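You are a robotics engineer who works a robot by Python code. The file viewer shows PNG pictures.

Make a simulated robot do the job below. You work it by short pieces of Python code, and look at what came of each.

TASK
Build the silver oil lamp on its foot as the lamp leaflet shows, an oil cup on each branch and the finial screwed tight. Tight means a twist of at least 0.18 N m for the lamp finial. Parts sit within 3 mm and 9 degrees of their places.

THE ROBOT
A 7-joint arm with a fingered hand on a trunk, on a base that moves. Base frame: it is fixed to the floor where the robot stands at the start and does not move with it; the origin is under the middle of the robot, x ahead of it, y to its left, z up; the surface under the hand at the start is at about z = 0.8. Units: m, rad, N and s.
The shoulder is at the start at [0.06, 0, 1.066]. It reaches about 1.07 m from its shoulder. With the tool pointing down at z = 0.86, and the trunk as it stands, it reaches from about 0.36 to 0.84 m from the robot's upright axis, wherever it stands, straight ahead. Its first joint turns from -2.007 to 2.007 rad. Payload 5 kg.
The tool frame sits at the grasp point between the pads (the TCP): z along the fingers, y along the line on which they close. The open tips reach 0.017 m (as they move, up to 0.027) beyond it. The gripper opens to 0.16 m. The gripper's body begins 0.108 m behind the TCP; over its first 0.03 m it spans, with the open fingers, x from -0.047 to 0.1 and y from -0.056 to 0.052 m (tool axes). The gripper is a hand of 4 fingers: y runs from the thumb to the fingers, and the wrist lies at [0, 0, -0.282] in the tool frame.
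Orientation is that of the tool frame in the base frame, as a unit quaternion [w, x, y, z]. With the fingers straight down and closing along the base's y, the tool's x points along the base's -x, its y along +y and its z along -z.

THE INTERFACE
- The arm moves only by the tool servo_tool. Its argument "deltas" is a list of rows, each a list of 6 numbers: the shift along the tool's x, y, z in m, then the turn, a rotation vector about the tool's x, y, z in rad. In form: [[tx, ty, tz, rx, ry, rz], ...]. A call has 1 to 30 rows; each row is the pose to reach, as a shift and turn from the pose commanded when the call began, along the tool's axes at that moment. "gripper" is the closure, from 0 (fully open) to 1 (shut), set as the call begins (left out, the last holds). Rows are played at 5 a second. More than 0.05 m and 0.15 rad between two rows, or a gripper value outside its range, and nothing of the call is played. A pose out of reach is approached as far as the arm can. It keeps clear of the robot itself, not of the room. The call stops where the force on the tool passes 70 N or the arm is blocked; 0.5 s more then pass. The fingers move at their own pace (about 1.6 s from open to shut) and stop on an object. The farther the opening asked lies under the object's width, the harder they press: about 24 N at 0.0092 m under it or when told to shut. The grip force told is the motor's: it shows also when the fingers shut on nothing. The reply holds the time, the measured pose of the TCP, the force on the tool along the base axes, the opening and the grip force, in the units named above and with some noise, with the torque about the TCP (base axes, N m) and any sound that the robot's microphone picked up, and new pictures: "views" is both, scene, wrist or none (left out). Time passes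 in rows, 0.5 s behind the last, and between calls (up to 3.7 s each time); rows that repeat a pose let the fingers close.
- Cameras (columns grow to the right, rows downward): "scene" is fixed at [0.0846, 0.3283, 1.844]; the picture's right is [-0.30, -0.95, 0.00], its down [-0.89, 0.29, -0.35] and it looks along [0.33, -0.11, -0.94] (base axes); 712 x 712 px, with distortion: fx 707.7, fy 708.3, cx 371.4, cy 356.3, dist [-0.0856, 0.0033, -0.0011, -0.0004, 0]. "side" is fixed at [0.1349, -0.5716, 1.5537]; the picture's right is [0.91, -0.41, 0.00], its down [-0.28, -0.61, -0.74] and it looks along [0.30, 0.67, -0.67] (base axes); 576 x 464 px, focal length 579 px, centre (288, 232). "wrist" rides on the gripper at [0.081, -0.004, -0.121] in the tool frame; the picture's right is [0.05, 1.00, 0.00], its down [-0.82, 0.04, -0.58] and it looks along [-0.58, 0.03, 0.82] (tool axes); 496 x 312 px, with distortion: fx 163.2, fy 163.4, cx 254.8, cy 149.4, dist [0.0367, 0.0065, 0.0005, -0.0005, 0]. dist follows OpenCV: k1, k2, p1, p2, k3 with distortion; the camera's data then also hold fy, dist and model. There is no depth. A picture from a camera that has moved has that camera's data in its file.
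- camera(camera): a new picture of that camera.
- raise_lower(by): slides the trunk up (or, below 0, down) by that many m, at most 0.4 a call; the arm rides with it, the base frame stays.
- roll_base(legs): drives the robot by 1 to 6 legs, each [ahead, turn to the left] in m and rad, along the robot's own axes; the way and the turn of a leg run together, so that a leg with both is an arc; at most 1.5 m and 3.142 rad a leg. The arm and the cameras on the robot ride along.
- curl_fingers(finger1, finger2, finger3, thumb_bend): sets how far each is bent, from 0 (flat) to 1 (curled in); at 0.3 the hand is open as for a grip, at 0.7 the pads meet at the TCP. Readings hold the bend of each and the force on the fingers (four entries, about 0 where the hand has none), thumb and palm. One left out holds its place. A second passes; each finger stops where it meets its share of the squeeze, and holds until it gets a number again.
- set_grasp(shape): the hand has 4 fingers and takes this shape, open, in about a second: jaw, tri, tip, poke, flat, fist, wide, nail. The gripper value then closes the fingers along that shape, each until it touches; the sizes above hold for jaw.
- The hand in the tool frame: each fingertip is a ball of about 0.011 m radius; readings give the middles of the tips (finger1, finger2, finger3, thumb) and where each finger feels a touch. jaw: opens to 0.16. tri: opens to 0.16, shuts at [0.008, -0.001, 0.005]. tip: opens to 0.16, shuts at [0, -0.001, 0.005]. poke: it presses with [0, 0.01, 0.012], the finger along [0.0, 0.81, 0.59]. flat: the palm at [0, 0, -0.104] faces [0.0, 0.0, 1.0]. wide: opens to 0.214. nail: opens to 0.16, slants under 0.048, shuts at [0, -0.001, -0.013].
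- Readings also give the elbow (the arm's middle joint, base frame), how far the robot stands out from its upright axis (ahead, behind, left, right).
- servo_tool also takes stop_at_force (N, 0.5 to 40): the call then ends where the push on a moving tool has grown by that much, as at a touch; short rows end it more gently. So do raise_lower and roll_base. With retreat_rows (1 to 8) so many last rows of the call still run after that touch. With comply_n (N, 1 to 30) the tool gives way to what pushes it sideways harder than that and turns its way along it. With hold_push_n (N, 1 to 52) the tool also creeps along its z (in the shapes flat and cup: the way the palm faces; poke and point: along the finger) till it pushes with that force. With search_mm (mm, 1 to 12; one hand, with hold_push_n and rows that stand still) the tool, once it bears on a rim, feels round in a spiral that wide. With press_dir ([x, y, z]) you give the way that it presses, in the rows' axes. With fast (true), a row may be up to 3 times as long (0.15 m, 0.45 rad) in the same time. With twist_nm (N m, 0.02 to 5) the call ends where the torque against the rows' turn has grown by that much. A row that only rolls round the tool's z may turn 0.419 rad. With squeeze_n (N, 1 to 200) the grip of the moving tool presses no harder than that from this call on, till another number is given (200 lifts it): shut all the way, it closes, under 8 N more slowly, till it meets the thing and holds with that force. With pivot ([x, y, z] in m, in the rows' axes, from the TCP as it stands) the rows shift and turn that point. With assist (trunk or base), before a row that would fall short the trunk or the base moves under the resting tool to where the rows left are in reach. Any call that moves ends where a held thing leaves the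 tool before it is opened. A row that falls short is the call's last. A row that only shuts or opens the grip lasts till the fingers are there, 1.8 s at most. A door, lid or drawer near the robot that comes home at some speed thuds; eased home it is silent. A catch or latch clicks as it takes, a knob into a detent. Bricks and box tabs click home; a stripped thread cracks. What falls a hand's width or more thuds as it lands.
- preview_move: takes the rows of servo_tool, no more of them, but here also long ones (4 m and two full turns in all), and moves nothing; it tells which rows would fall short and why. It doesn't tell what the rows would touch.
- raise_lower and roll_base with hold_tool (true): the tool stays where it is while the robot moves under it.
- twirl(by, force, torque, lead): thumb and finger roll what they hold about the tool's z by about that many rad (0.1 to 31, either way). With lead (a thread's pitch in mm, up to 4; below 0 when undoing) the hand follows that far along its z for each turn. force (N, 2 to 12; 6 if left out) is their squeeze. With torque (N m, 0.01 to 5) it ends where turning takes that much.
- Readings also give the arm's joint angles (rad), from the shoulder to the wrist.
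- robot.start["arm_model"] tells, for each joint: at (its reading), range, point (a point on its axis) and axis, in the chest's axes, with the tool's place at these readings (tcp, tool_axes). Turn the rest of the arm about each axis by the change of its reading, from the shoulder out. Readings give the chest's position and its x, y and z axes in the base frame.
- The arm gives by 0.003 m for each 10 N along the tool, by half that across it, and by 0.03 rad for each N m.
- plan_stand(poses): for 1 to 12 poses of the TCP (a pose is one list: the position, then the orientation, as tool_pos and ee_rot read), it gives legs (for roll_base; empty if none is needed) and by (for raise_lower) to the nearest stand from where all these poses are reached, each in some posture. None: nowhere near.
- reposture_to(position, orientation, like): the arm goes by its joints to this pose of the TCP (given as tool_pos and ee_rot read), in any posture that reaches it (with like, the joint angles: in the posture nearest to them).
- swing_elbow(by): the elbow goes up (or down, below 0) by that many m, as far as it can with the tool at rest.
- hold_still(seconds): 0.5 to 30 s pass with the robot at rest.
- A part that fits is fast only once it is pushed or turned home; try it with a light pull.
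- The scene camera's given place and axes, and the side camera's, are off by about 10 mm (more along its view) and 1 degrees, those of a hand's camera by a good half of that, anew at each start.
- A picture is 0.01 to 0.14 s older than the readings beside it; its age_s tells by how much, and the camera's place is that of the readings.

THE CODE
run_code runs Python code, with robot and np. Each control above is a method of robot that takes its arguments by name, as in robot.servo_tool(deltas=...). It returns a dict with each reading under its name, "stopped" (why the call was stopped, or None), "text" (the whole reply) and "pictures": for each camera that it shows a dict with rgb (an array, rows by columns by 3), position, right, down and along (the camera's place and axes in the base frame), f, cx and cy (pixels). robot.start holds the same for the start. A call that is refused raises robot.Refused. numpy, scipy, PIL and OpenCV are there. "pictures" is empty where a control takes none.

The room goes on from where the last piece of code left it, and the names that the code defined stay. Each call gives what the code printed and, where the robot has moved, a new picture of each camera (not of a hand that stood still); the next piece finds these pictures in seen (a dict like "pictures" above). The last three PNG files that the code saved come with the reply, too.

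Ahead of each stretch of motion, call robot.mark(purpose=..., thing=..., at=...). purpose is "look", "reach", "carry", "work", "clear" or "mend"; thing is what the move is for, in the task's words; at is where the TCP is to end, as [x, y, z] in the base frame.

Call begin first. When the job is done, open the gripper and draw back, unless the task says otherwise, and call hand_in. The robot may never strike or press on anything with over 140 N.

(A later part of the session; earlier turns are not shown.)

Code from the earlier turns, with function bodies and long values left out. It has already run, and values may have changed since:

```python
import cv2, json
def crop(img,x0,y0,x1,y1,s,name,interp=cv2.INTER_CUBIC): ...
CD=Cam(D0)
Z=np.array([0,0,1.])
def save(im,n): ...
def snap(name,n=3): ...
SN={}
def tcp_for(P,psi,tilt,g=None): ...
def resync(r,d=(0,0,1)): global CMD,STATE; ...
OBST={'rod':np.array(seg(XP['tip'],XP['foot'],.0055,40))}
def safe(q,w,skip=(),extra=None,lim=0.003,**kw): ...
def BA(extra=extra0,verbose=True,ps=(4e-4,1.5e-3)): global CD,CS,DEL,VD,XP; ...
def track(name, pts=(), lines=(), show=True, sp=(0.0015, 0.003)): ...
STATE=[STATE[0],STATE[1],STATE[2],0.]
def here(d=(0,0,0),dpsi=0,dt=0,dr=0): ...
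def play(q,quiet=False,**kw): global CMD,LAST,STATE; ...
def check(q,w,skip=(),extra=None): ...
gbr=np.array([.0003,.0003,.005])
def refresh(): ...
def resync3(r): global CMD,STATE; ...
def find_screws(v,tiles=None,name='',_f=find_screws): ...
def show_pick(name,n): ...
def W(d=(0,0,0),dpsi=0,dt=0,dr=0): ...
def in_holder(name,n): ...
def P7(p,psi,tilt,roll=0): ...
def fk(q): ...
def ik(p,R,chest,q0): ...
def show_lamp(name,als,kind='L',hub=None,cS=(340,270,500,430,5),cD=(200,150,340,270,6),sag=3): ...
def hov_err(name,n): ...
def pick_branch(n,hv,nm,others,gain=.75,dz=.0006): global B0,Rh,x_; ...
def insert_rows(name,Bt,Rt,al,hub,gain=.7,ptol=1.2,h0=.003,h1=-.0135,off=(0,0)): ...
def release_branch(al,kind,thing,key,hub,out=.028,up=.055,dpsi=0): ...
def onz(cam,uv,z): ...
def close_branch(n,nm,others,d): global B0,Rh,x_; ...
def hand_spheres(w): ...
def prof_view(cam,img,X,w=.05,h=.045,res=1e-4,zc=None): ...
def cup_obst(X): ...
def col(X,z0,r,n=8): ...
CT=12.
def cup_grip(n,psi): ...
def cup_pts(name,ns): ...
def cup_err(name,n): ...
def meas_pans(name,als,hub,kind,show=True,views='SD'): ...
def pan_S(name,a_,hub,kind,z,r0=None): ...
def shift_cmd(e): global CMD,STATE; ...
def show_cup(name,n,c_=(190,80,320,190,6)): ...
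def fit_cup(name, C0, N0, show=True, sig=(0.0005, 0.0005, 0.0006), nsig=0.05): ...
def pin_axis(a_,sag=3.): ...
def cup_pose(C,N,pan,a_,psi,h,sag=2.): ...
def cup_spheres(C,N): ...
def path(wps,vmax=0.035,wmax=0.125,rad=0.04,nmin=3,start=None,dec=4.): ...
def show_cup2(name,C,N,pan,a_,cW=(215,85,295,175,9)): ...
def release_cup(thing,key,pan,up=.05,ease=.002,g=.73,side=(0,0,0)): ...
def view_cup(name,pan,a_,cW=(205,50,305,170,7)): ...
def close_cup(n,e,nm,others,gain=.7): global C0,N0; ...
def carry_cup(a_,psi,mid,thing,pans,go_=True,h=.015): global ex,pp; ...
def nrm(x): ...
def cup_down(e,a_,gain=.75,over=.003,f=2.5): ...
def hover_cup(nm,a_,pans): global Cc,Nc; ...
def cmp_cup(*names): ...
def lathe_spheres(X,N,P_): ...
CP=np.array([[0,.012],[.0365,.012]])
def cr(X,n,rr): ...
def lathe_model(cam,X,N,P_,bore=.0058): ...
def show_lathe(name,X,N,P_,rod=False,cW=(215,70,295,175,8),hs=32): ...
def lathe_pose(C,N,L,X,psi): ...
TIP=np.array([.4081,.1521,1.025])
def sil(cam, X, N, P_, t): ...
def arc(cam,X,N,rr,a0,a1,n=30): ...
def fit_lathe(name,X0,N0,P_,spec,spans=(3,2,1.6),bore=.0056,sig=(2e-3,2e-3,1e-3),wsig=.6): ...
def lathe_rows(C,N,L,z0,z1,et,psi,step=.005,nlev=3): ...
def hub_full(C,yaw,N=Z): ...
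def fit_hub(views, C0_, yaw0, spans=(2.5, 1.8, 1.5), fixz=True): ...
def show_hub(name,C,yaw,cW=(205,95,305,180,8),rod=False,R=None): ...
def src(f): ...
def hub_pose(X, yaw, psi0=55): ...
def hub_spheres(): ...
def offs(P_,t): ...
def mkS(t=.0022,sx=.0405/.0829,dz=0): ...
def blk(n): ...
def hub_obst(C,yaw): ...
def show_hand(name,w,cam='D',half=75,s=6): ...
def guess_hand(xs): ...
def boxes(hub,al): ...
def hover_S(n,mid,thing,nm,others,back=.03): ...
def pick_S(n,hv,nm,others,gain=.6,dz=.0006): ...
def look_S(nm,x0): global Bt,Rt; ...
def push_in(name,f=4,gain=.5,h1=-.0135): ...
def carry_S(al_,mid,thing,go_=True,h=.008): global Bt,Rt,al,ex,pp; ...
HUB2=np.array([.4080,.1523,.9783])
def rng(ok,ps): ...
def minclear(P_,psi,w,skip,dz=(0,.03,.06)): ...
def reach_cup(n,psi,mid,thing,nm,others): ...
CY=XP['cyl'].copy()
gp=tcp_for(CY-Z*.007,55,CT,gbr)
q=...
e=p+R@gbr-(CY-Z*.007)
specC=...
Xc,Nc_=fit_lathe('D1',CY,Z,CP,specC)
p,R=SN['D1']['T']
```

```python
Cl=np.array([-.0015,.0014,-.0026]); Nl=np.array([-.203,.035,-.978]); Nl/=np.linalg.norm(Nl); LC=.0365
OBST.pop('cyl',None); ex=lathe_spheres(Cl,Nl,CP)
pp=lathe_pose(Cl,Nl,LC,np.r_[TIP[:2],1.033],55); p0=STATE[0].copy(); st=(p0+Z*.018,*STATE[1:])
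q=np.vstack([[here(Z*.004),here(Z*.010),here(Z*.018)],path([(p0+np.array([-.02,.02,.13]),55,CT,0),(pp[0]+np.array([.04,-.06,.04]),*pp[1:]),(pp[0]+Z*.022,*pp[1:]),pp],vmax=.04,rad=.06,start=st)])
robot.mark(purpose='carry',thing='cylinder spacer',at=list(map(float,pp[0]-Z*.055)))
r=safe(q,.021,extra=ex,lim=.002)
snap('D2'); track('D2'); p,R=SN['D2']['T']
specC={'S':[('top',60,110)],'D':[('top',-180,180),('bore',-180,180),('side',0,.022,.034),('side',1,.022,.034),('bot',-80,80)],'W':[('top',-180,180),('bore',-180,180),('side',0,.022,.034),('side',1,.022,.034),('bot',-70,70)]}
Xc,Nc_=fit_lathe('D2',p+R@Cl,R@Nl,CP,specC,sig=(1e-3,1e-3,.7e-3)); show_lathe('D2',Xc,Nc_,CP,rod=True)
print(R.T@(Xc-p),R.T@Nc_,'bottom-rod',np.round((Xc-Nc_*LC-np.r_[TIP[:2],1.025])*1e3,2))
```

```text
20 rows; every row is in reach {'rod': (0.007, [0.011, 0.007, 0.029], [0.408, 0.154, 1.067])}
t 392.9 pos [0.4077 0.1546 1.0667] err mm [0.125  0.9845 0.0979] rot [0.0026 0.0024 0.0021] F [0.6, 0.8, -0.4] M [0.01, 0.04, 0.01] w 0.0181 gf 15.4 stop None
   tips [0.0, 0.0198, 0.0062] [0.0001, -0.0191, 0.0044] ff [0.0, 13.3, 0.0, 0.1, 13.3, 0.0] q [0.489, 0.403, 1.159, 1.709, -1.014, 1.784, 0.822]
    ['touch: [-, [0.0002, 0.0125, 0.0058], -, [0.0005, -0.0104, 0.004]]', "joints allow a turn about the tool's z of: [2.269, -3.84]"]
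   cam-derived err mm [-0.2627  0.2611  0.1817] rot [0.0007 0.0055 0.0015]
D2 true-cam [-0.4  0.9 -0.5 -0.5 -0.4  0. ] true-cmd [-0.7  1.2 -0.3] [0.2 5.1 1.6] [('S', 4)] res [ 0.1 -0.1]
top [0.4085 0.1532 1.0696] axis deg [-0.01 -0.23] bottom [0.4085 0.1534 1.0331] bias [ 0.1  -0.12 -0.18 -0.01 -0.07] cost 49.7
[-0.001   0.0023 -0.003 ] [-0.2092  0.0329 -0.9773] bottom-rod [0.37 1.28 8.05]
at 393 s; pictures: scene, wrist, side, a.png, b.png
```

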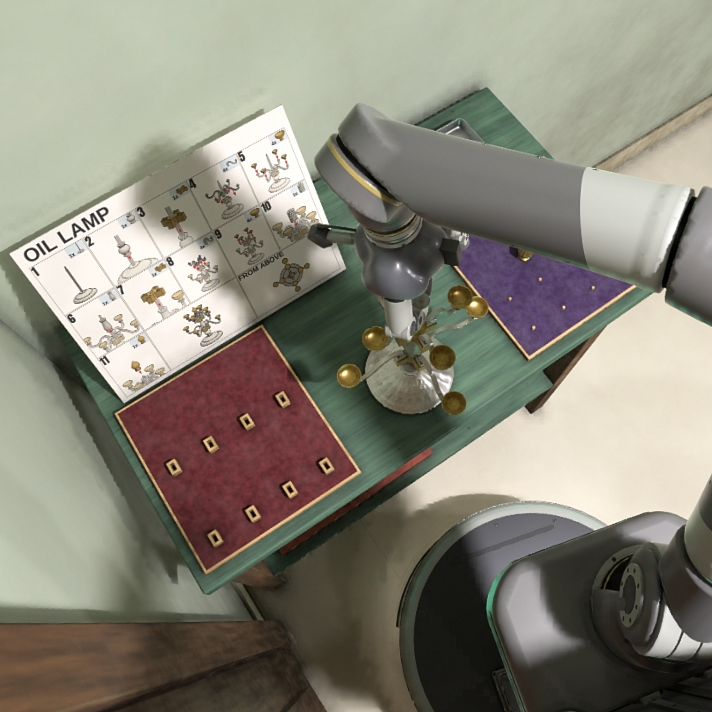

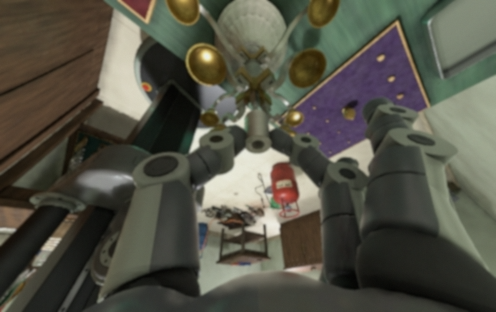

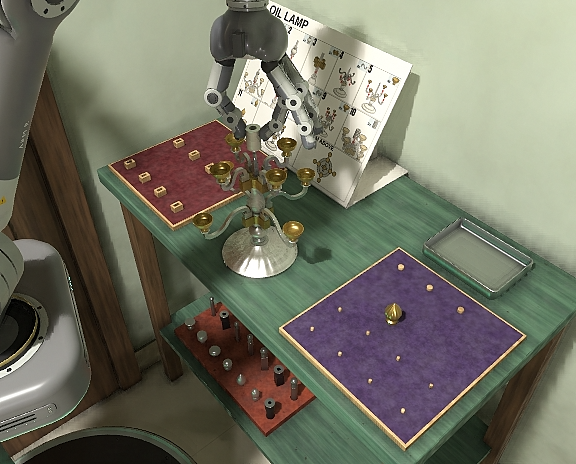

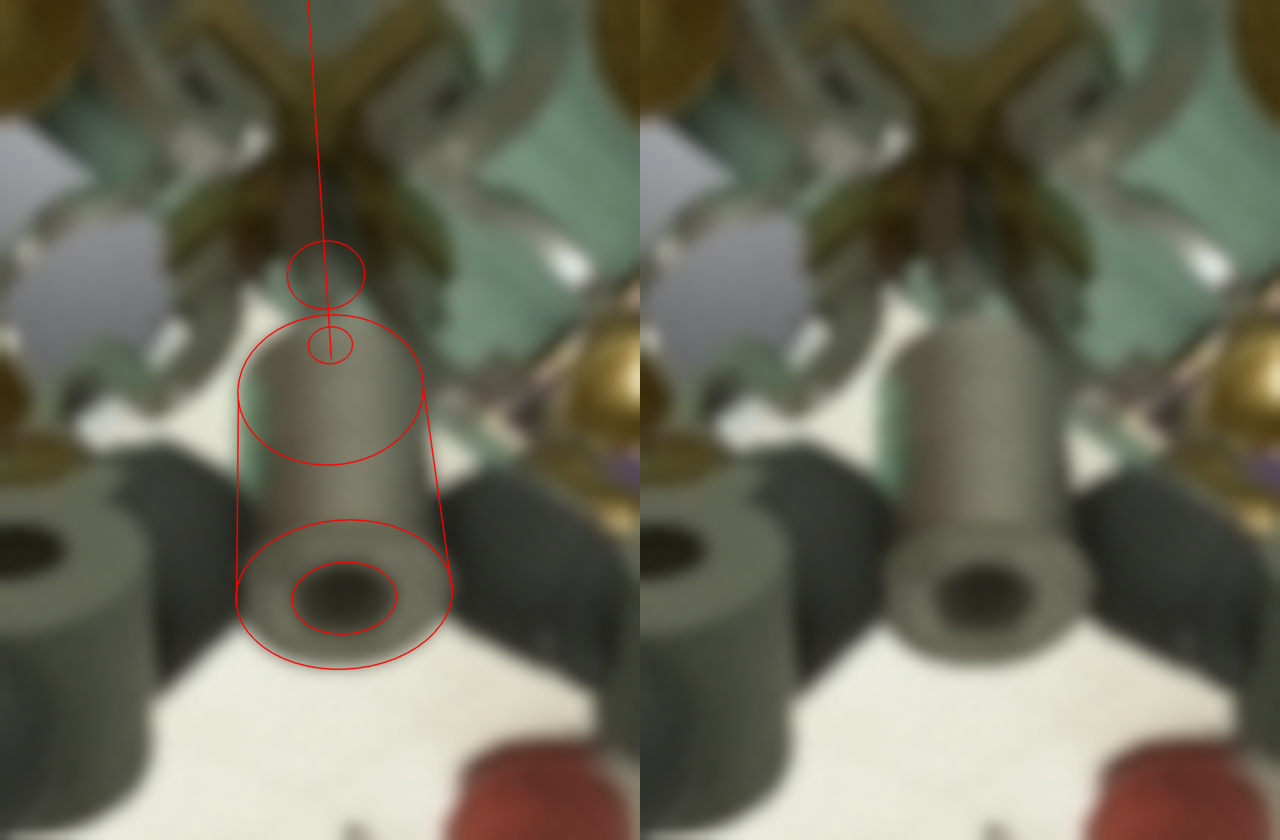

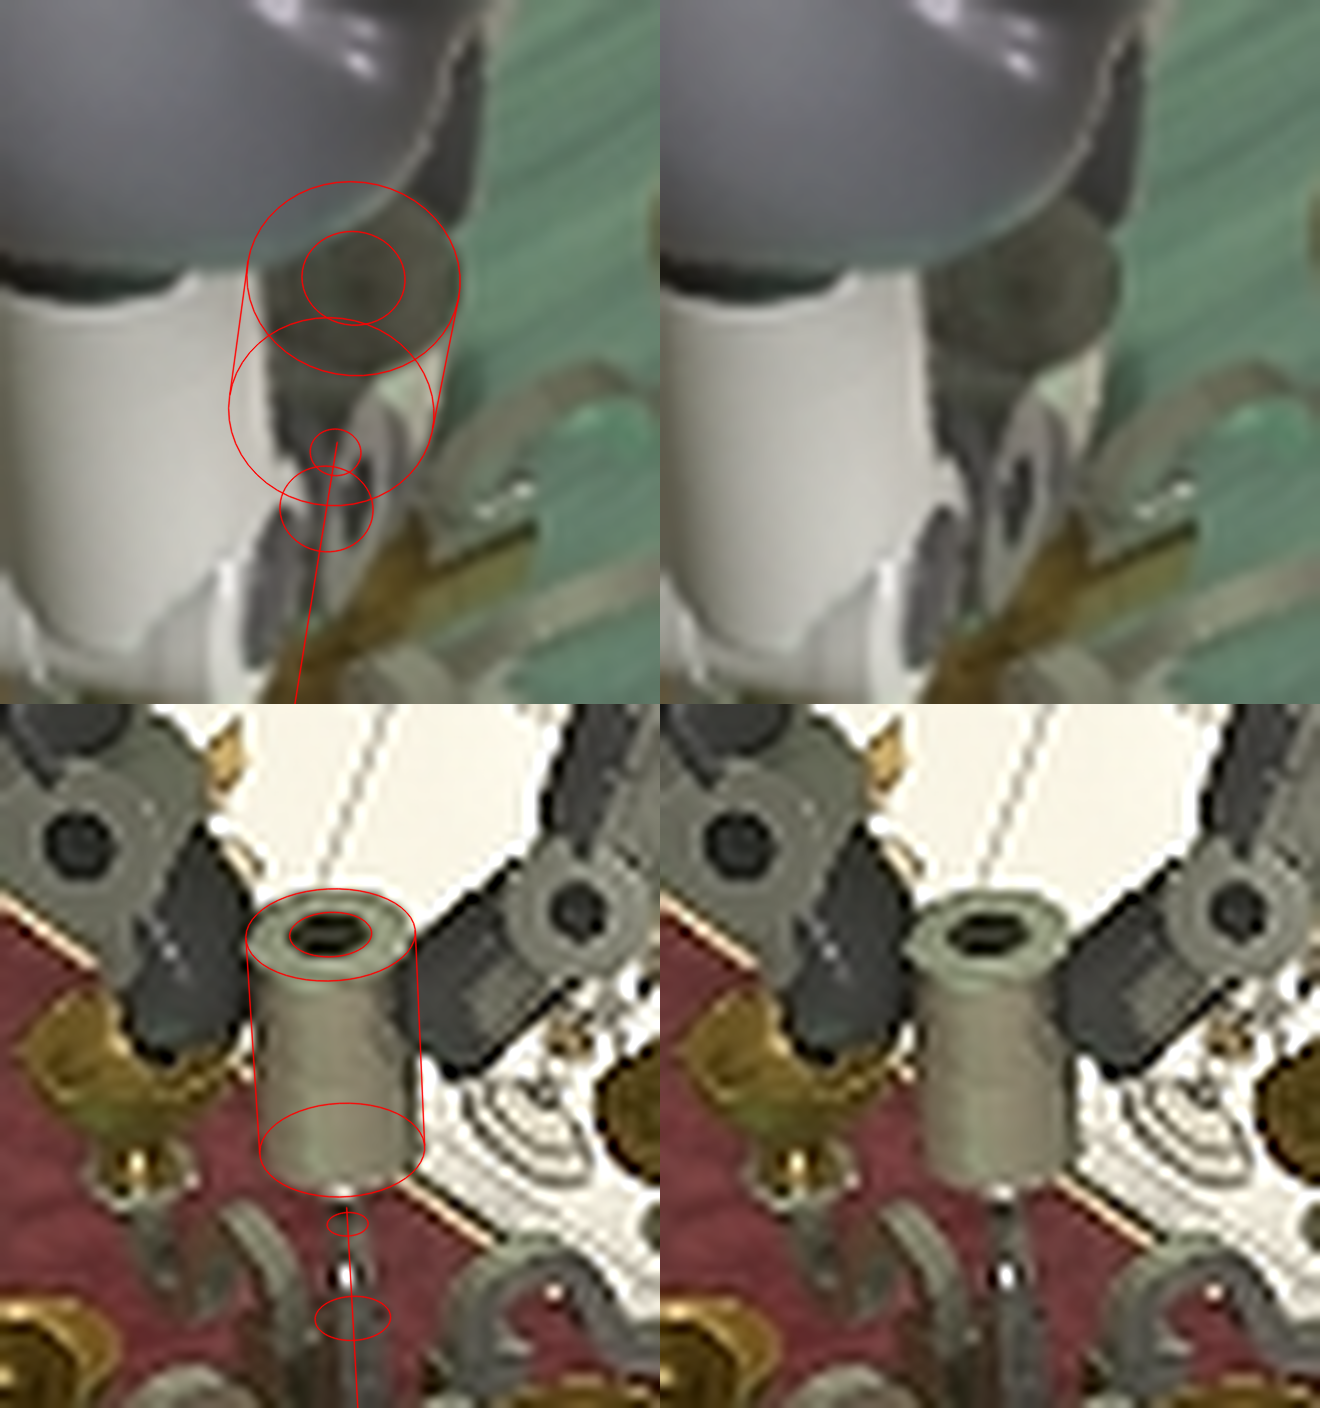

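```python
Cl=R.T@(Xc-p); Nl=R.T@Nc_
f=np.array([-.0002,-.0009,0])
q=[here(f*.8-Z*.002)]+[here(f-Z*d) for d in np.r_[.006,.011,.016,.020,.024,.028,.032,.037,.042,.046,.050,.053,.0555,.058]]
print(len(q),check(q,.021,skip=('rod',)))
r=play(q,stop_at_force=4)
if r['stopped']: resync(r)
snap('D3'); track('D3'); p,R=SN['D3']['T']; Xc=p+R@Cl; print(Xc,Xc-R@Nl*LC)
show_lathe('D3',Xc,R@Nl,CP,rod=True)
```

```text
15 {'T0': (0.0026, [0.0, 0.021, 0.005], [0.407, 0.153, 1.009]), 'T3': (0.0011, [0.0, 0.021, 0.005], [0.407, 0.153, 1.009]), 'T2': (0.0013, [0.0, -0.024, 0.005], [0.407, 0.153, 1.009]), 'T1': (0.0033, [0.0, -0.024, 0.005], [0.407, 0.153, 1.009]), 'Q1': (0.0107, [0.0, -0.038, -0.017], [0.407, 0.153, 1.009]), 'Q2': (0.0186, [0.0, -0.038, -0.017], [0.407, 0.153, 1.009]), 'Q0': (0.0138, [0.0, 0.038, -0.017], [0.407, 0.153, 1.009]), 'Q3': (0.0177, [-0.03, 0.09, -0.006], [0.407, 0.153, 1.009]), 'hub2': (0.0168, [0.0, -0.024, 0.005], [0.407, 0.153, 1.009])}
t 396.8 pos [0.408  0.1544 1.0104] err mm [0.625  1.6845 1.7979] rot [ 0.0001 -0.0009  0.0052] F [0.6, -0.4, 1.0] M [0.0, 0.02, 0.01] w 0.0183 gf 15.2 stop stopped in row 15: the force on the tool changed by as much as was asked; the commanded pose now lies on the row's line, as far along as the tool got
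   tips [0.0, 0.0198, 0.0062] [0.0001, -0.0191, 0.0044] ff [0.1, 13.7, 0.0, 0.0, 13.8, 0.1] q [0.471, 0.469, 1.14, 1.801, -1.018, 1.637, 0.951]
    ['touch: [-, [-0.0006, 0.0122, 0.0065], -, [0.0003, -0.0099, 0.004]]', "joints allow a turn about the tool's z of: [2.094, -4.014]", "stopped in row 15: the force on the tool changed by as much as was asked; the commanded pose now lies on the row's line, as far along as the tool got"]
   cam-derived err mm [-0.3113  0.9676  1.1662] rot [0.0035 0.0043 0.003 ]
D3 true-cam [-0.3  0.5  1.3 -0.2 -0.6  0.1] true-cmd [-0.6  1.5  1.3] [3.3 3.7 3.1] [('S', 4), ('D', 2), ('D', 3), ('D', 4)] res [-0.   0.4  0.5  0.1 -0.1  0.2  0.2 -0.3]
[0.4083 0.1526 1.0143] [0.4084 0.1529 0.9778]
at 397 s; pictures: scene, wrist, side, a.png, b.png
```

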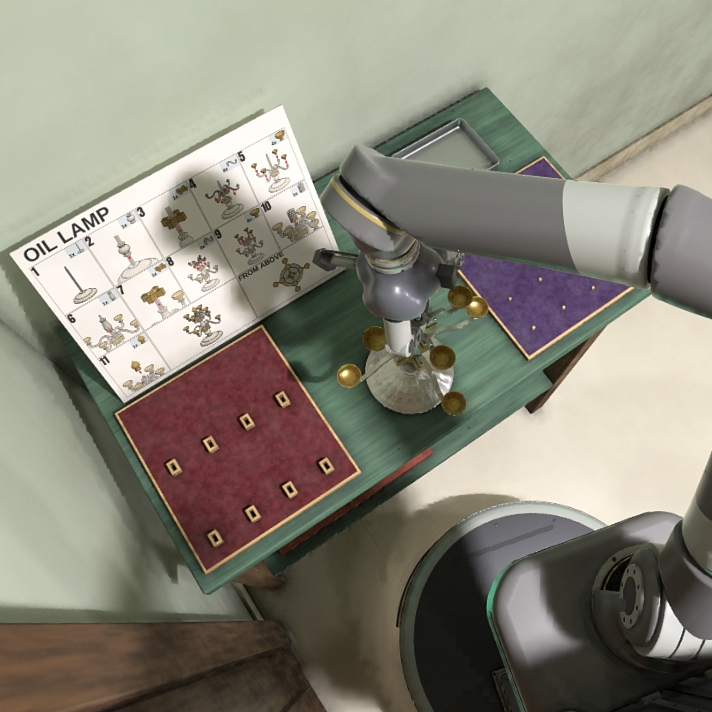

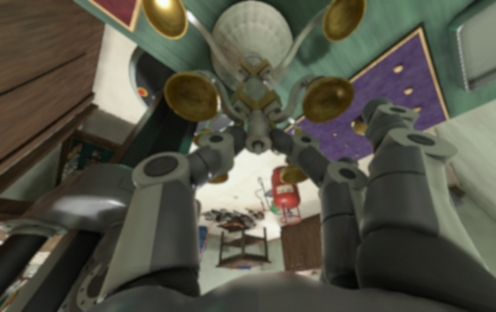

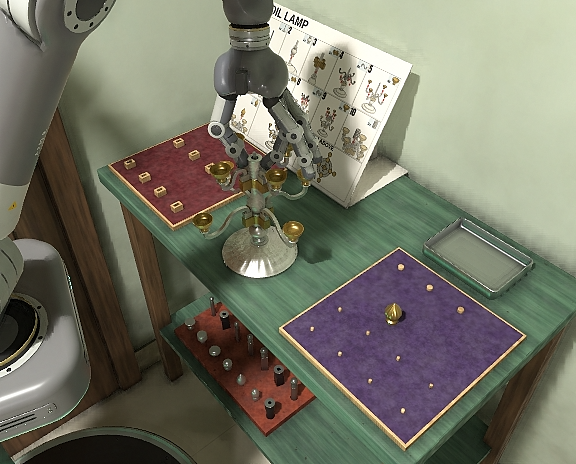

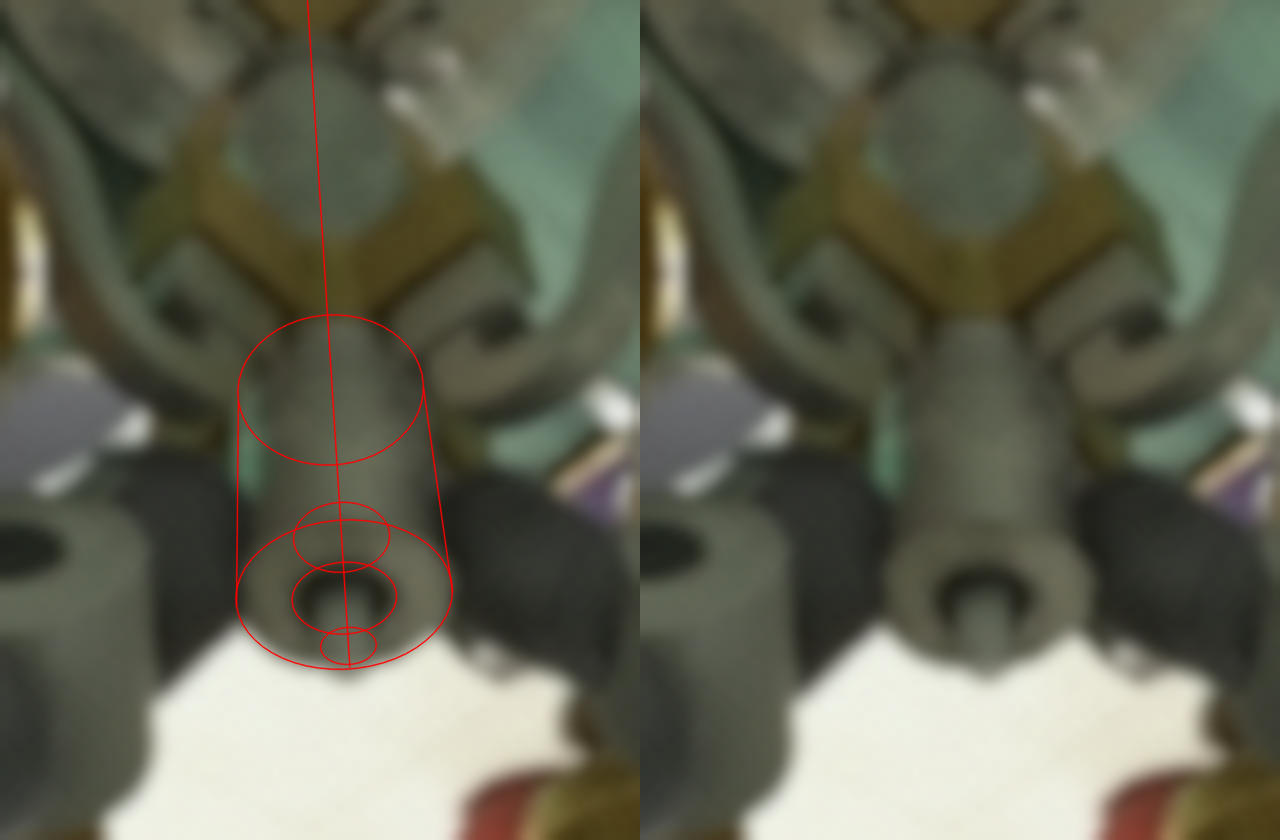

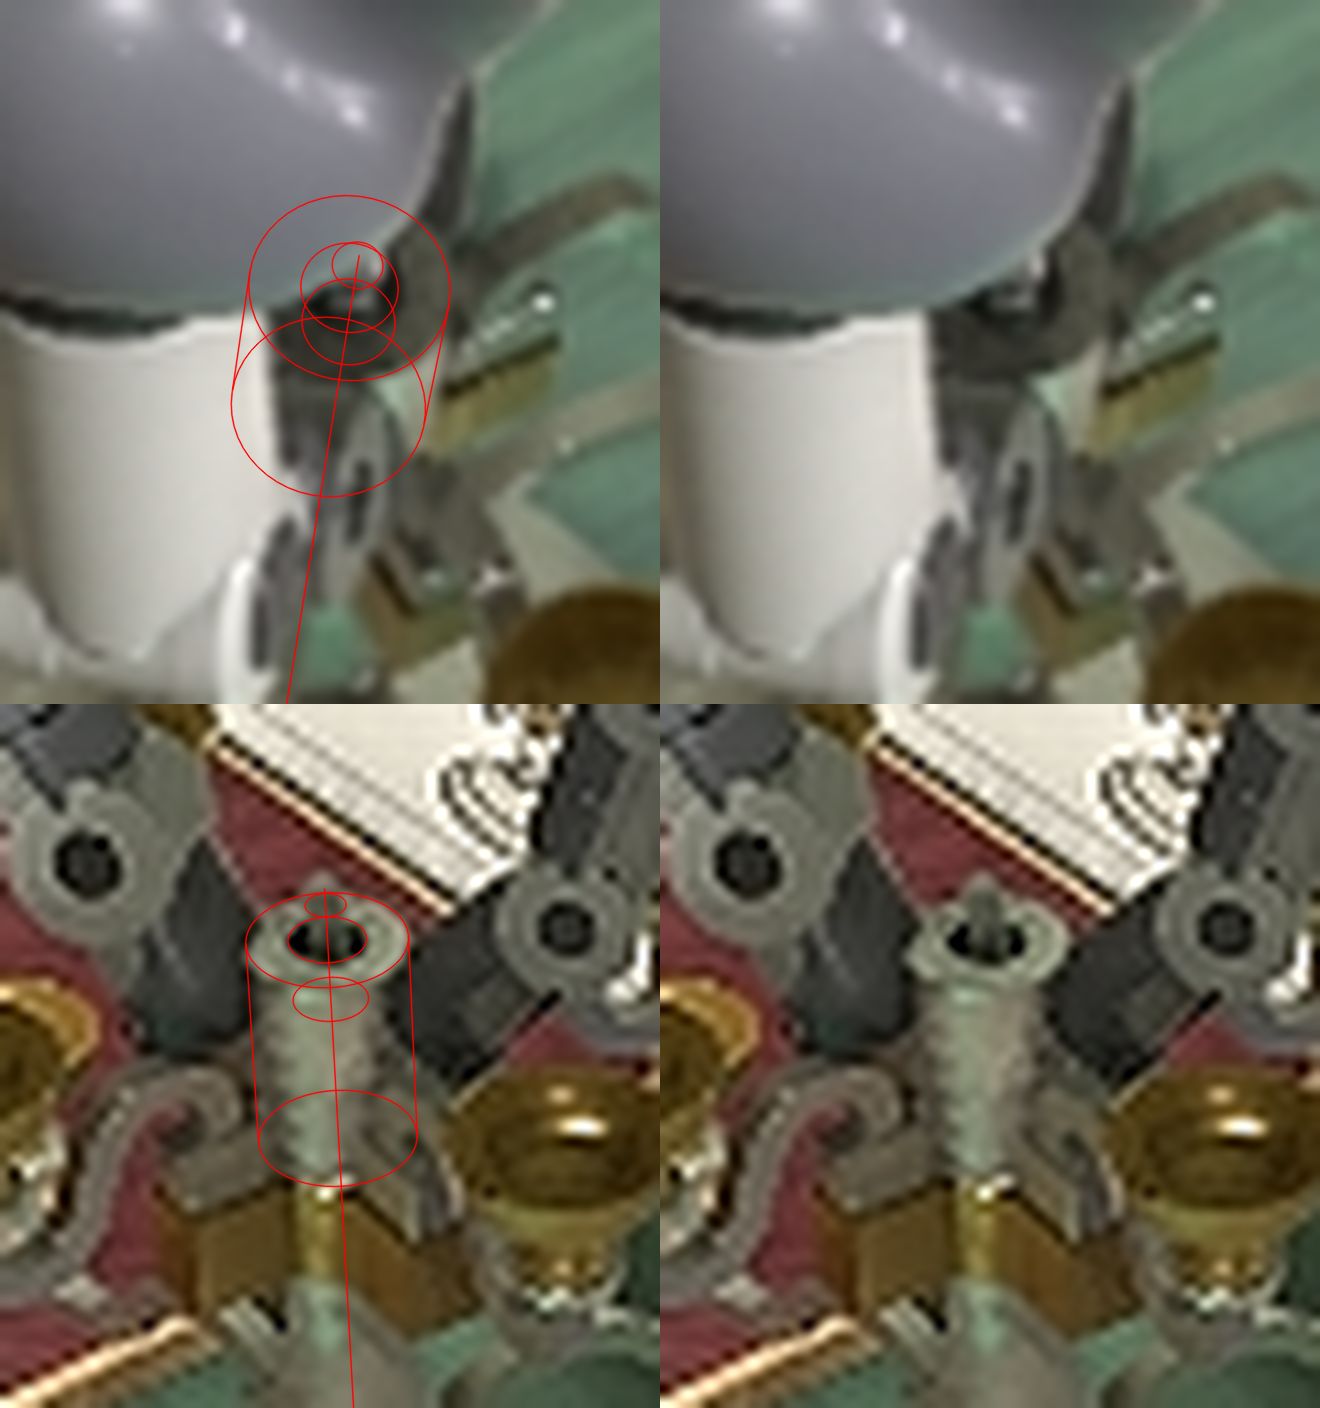

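```python
FIN=XP['fin'].copy(); print(FIN, OBST['fin'][:4])
Dm=np.mean([SN[k]['D']['rgb'].astype(float) for k in('C2','C3','C4','C5','D2','D3')],0).astype(np.uint8)
o=[prof_view(CD,Dm,FIN,w=.05,h=.07,zc=.833)]
for k in('B0','D0','A2'):
    o.append(prof_view(SN[k]['cw'],SN[k]['W']['rgb'],FIN,w=.05,h=.07,zc=.833))
    d=SN[k]['cw'].t-FIN; print(k,np.degrees(np.arctan2(d[2]+.02,np.hypot(*d[:2]))))
save(np.hstack(o[:3]),'a.png')
crop(SN['A0']['W']['rgb'],195,0,275,85,9,'b.png',cv2.INTER_LANCZOS4)
S0=robot.start['pictures']['scene']['rgb']
crop(SN['D3']['S']['rgb'],100,335,180,405,12,'c.png',cv2.INTER_LANCZOS4)
```

```text
[ 0.5373 -0.0979  0.8549] [[ 0.5373 -0.0979  0.8519  0.004 ]
 [ 0.5373 -0.0979  0.8439  0.008 ]
 [ 0.5373 -0.0979  0.8339  0.0135]
 [ 0.5373 -0.0979  0.8189  0.01  ]]
B0 49.26425260984941
D0 31.78095472179762
A2 40.87280905790181
at 397 s; pictures: a.png, b.png, c.png
```

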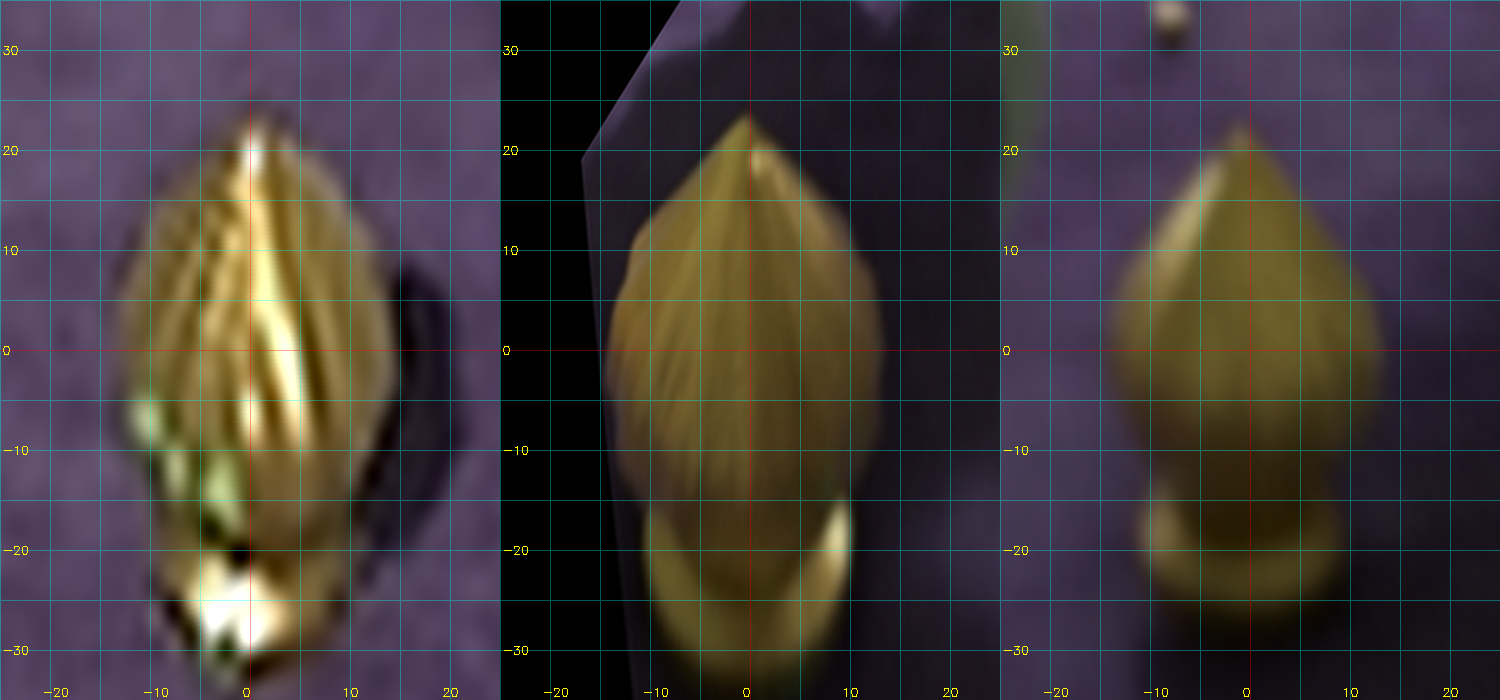

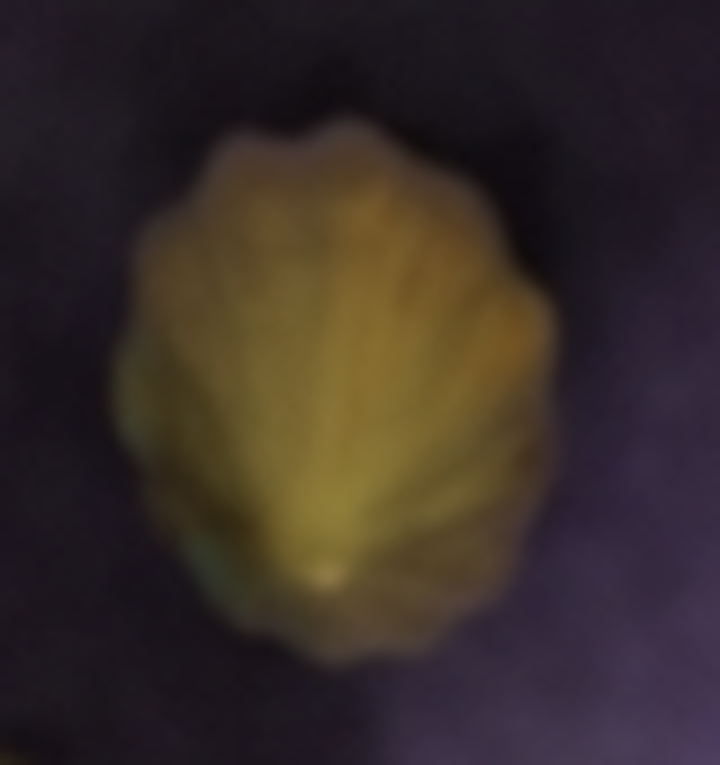

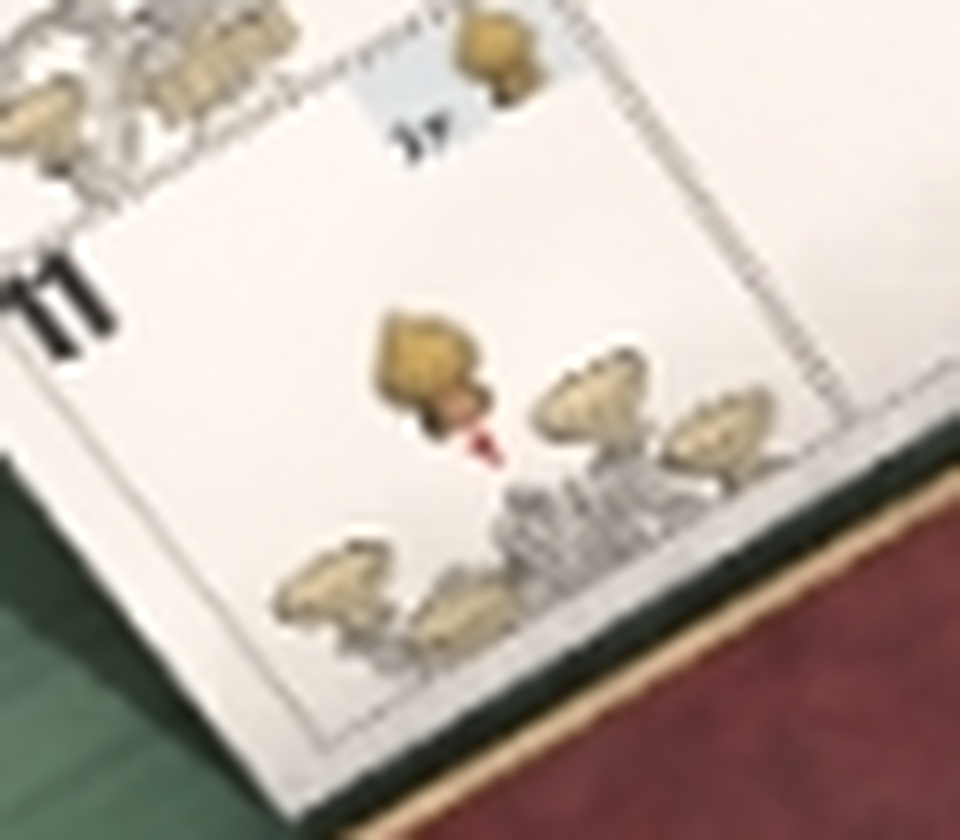

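```python
FP=np.array([(0,.3),(6,4),(12,8.3),(18,12),(21,13.1),(24,13.5),(28,12.5),(32,9.5),(36,7),(39,7.5),(40.5,10),(44.4,10)])*1e-3
FIN=np.array([.5374,-.0979,.856]); LF=.0444; FD=.024
up=W(Z*.052,dt=-2); robot.mark(purpose='clear',thing='cylinder spacer',at=list(map(float,up[0])))
s=here(Z*.001)
r=safe(np.vstack([[s],[s],path([up],vmax=.03,dec=1.5)]),.034,gripper=.78,lim=0)
OBST['cylon']=np.array([np.r_[TIP[:2],z,.012] for z in(.99,.997,1.004)])
gp=tcp_for(FIN-Z*FD,55,0,gbr); robot.mark(purpose='reach',thing='finial',at=list(map(float,gp)))
q=path([(np.array([.47,.04,1.075]),55,5,0),(gp+np.array([-.005,.01,.13]),55,0,0),(gp+Z*.06,55,0,0),(gp,55,0,0)],vmax=.04,rad=.05,dec=5)
r=safe(q,.043,gripper=.73,lim=.003)
snap('E0'); track('E0'); show_lathe('E0',FIN,Z,FP)
p,R=SN['E0']['T']; e=p+R@gbr-(FIN-Z*FD); print(np.round(e*1e3,2))
```

```text
6 rows; every row is in reach {'rod': (0.0096, [0.0, 0.028, 0.005], [0.407, 0.153, 1.013]), 'T0': (0.006, [0.0, 0.028, 0.005], [0.407, 0.153, 1.011]), 'T3': (0.0047, [0.0, 0.028, 0.005], [0.407, 0.153, 1.011]), 'T2': (0.0053, [0.0, -0.03, 0.005], [0.407, 0.153, 1.011]), 'T1': (0.0072, [0.0, -0.03, 0.005], [0.407, 0.153, 1.011]), 'Q1': (0.0113, [0.0, -0.044, -0.017], [0.407, 0.153, 1.011]), 'Q0': (0.0147, [0.0, 0.044, -0.017], [0.407, 0.153, 1.011]), 'Q3': (0.0174, [0.0, 0.033, -0.002], [0.407, 0.153, 1.011]), 'Q2': (0.0177, [0.0, -0.03, 0.005], [0.407, 0.153, 1.023])}
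t 398.4 pos [0.4077 0.1529 1.0652] err mm [0.325  0.1845 3.4317] rot [-0.004   0.0025  0.0053] F [0.0, 0.2, 0.2] M [0.0, -0.03, -0.01] w 0.0341 gf 0.0 stop None
   tips [0.001, 0.027, 0.0063] [0.0004, -0.0296, 0.0049] ff [0.1, 0.1, 0.1, 0.0, 0.1, 0.0] q [0.531, 0.374, 1.175, 1.742, -0.962, 1.719, 0.827]
    ["joints allow a turn about the tool's z of: [2.269, -4.014]"]
   cam-derived err mm [-2.2963 -1.2427  3.8747] rot [-0.0019  0.0078  0.0021]
15 rows; every row is in reach {'fin': (0.0068, [0.0, 0.032, 0.005], [0.537, -0.098, 0.838])}
t 401.7 pos [ 0.5358 -0.0972  0.8372] err mm [-1.1822  0.7737  0.2   ] rot [0.0035 0.0018 0.0032] F [-0.2, -0.1, 0.2] M [-0.02, 0.01, 0.01] w 0.0414 gf 0.0 stop None
   tips [0.0001, 0.0317, 0.0061] [0.0005, -0.0343, 0.0038] ff [0.0, 0.0, 0.0, 0.1, 0.0, 0.0] q [0.826, 0.85, 0.923, 1.71, -1.108, 1.173, 0.677]
    ["joints allow a turn about the tool's z of: [4.538, -3.665]"]
   cam-derived err mm [-2.7609 -0.2693 -1.4054] rot [0.0052 0.0058 0.0028]
E0 true-cam [ 1.5  1.2  0.7 -1.1  0.5  0.7] true-cmd [-1.2  1.  -0.7] [4.1 6.3 3.5] [('S', 5), ('D', 3), ('D', 4)] res [ 0.1 -0.8 -1.1  0.8  0.2 -0.3]
[-1.26  0.99 -0.69]
at 402 s; pictures: scene, wrist, side, a.png, b.png
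```

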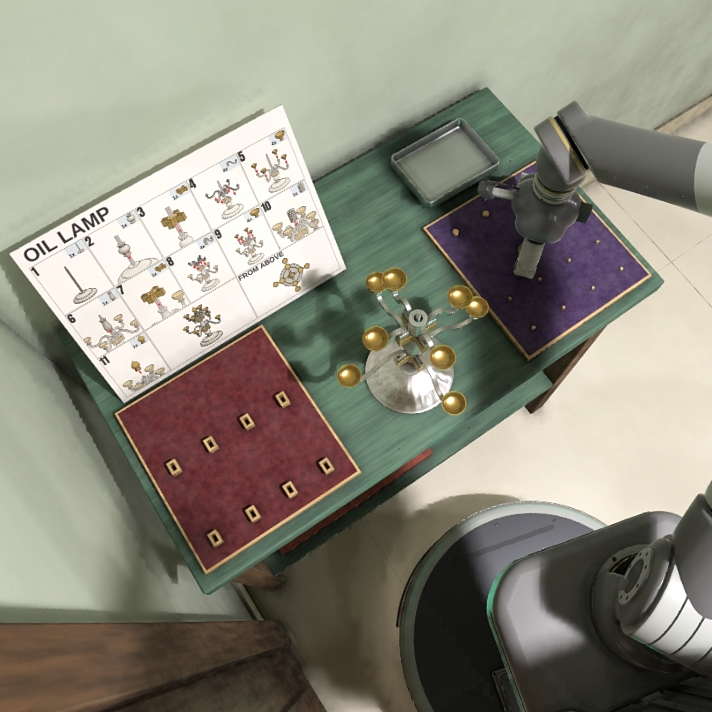

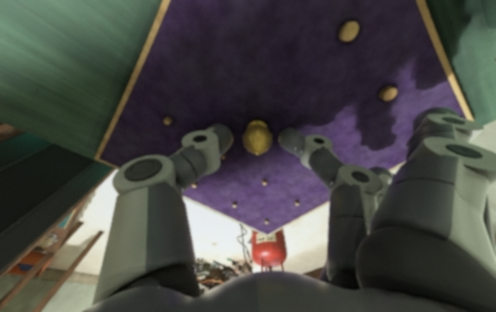

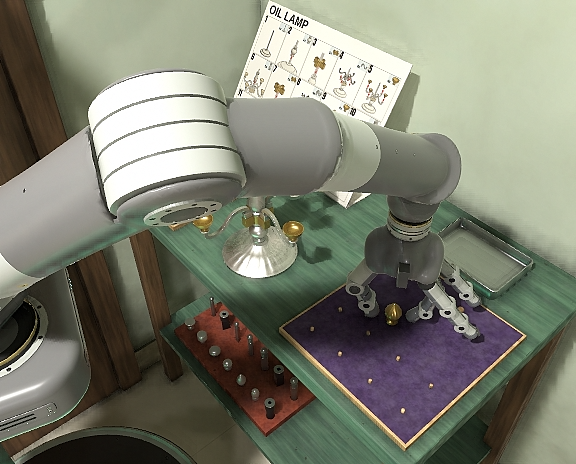

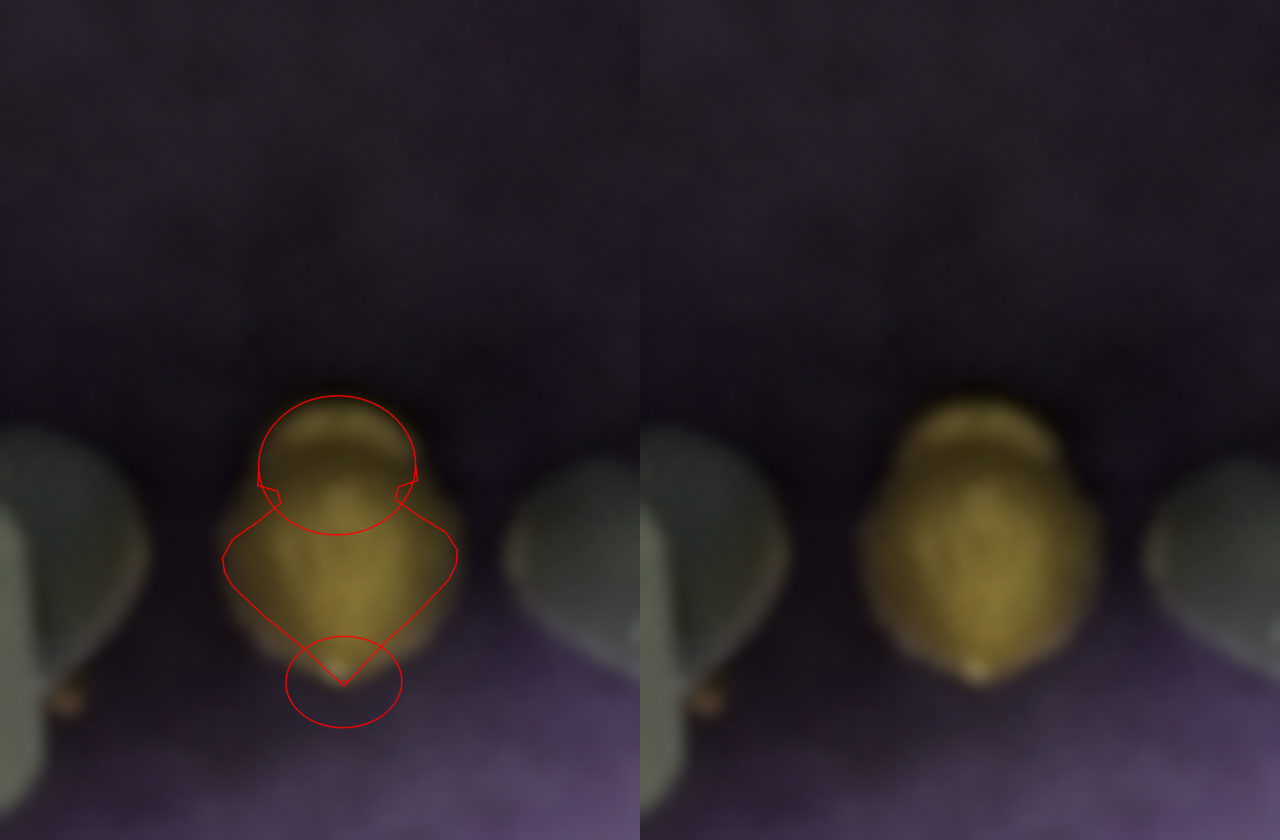

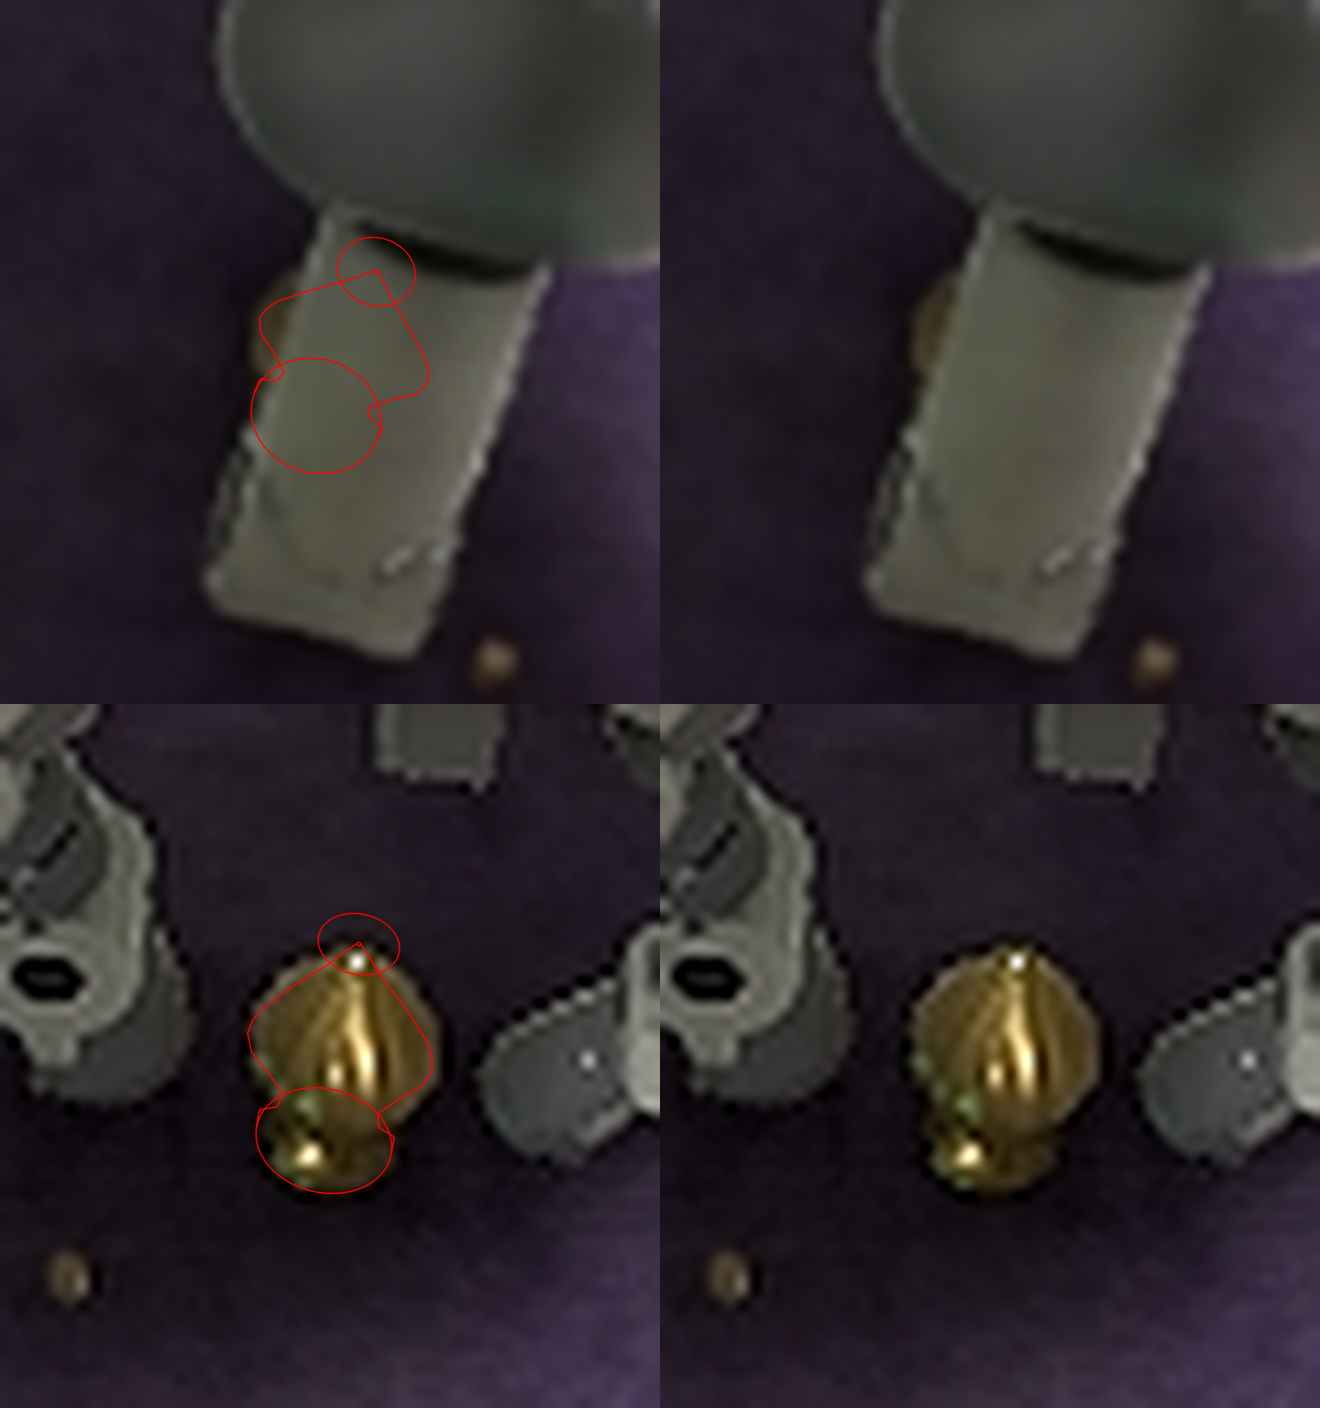

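```python
print(e*1e3)
r=play([here(-e*.65*min(1,(i+1)/2)) for i in range(6)],gripper=1,squeeze_n=12)
print(r['text'])
snap('E1');track('E1')
show_lathe('E1',FIN,Z,FP)
```

```text
[-1.2629  0.9914 -0.6879]
t 404.2 pos [ 0.5376 -0.099   0.8372] err mm [-0.203  -0.3819 -0.2471] rot [0.0018 0.0009 0.0032] F [0.0, 1.0, -0.9] M [0.01, 0.0, -0.03] w 0.0234 gf 12.2 stop None
   tips [-0.0003, 0.022, 0.0059] [-0.0001, -0.0237, 0.0038] ff [0.1, 10.5, 0.0, 0.1, 10.5, 0.1] q [0.824, 0.85, 0.922, 1.707, -1.108, 1.175, 0.675]
    ['mean force: [-0.13, -0.08, -0.04]', 'touch: [-, [0.0014, 0.0143, 0.0038], -, [-0.001, -0.0143, 0.0041]]', "joints allow a turn about the tool's z of: [4.538, -3.665]"]
   cam-derived err mm [-2.0418 -0.032  -1.1557] rot [0.0056 0.004  0.0018]
time: 404.2
tool_pos: [0.5376, -0.099, 0.8372]
ee_rot: [-0.001, 0.886, 0.463, 0.0]
contact_force: [0.0, 1.0, -0.9]
mean force: [-0.13, -0.08, -0.04]
moment: [0.01, 0.0, -0.03]
grip_width: 0.0234
gripper_force: 12.2
shape: tip
bend: [0.27, 0.65, 0.25, 0.64]
finger forces: [0.1, 10.5, 0.0, 0.1, 10.5, 0.1]
fingertips: [[0.0298, 0.0951, 0.0038], [-0.0003, 0.022, 0.0059], [-0.0304, 0.0969, 0.002], [-0.0001, -0.0237, 0.0038]]
touch: [-, [0.0014, 0.0143, 0.0038], -, [-0.001, -0.0143, 0.0041]]
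joint angles: [0.824, 0.85, 0.922, 1.707, -1.108, 1.175, 0.675]
elbow: [0.2069, -0.203, 1.308]
joints allow a turn about the tool's z of: [4.538, -3.665]
trunk travel left (down, up): [-0.678, 0.312]
robot x, y, heading: [-0.0888, 0.0002, -0.004]
stands out: [0.733, 0.302, 0.345, 0.345]
chest position: [-0.0849, -0.001, 1.0703]
chest axes: [[1.0, -0.002, -0.0001], [0.002, 1.0, 0.0], [0.0001, 0.0, 1.0]]
E1 true-cam [ 1.1  0.9  0.1 -1.2  0.1  0.5] true-cmd [-0.9  0.9 -1. ] [4.3 4.1 2.2] [('S', 5), ('D', 3), ('D', 4)] res [ 0.2 -0.3 -0.4  1.3  0.2 -0.9]
at 404 s; pictures: scene, wrist, side, a.png, b.png
```

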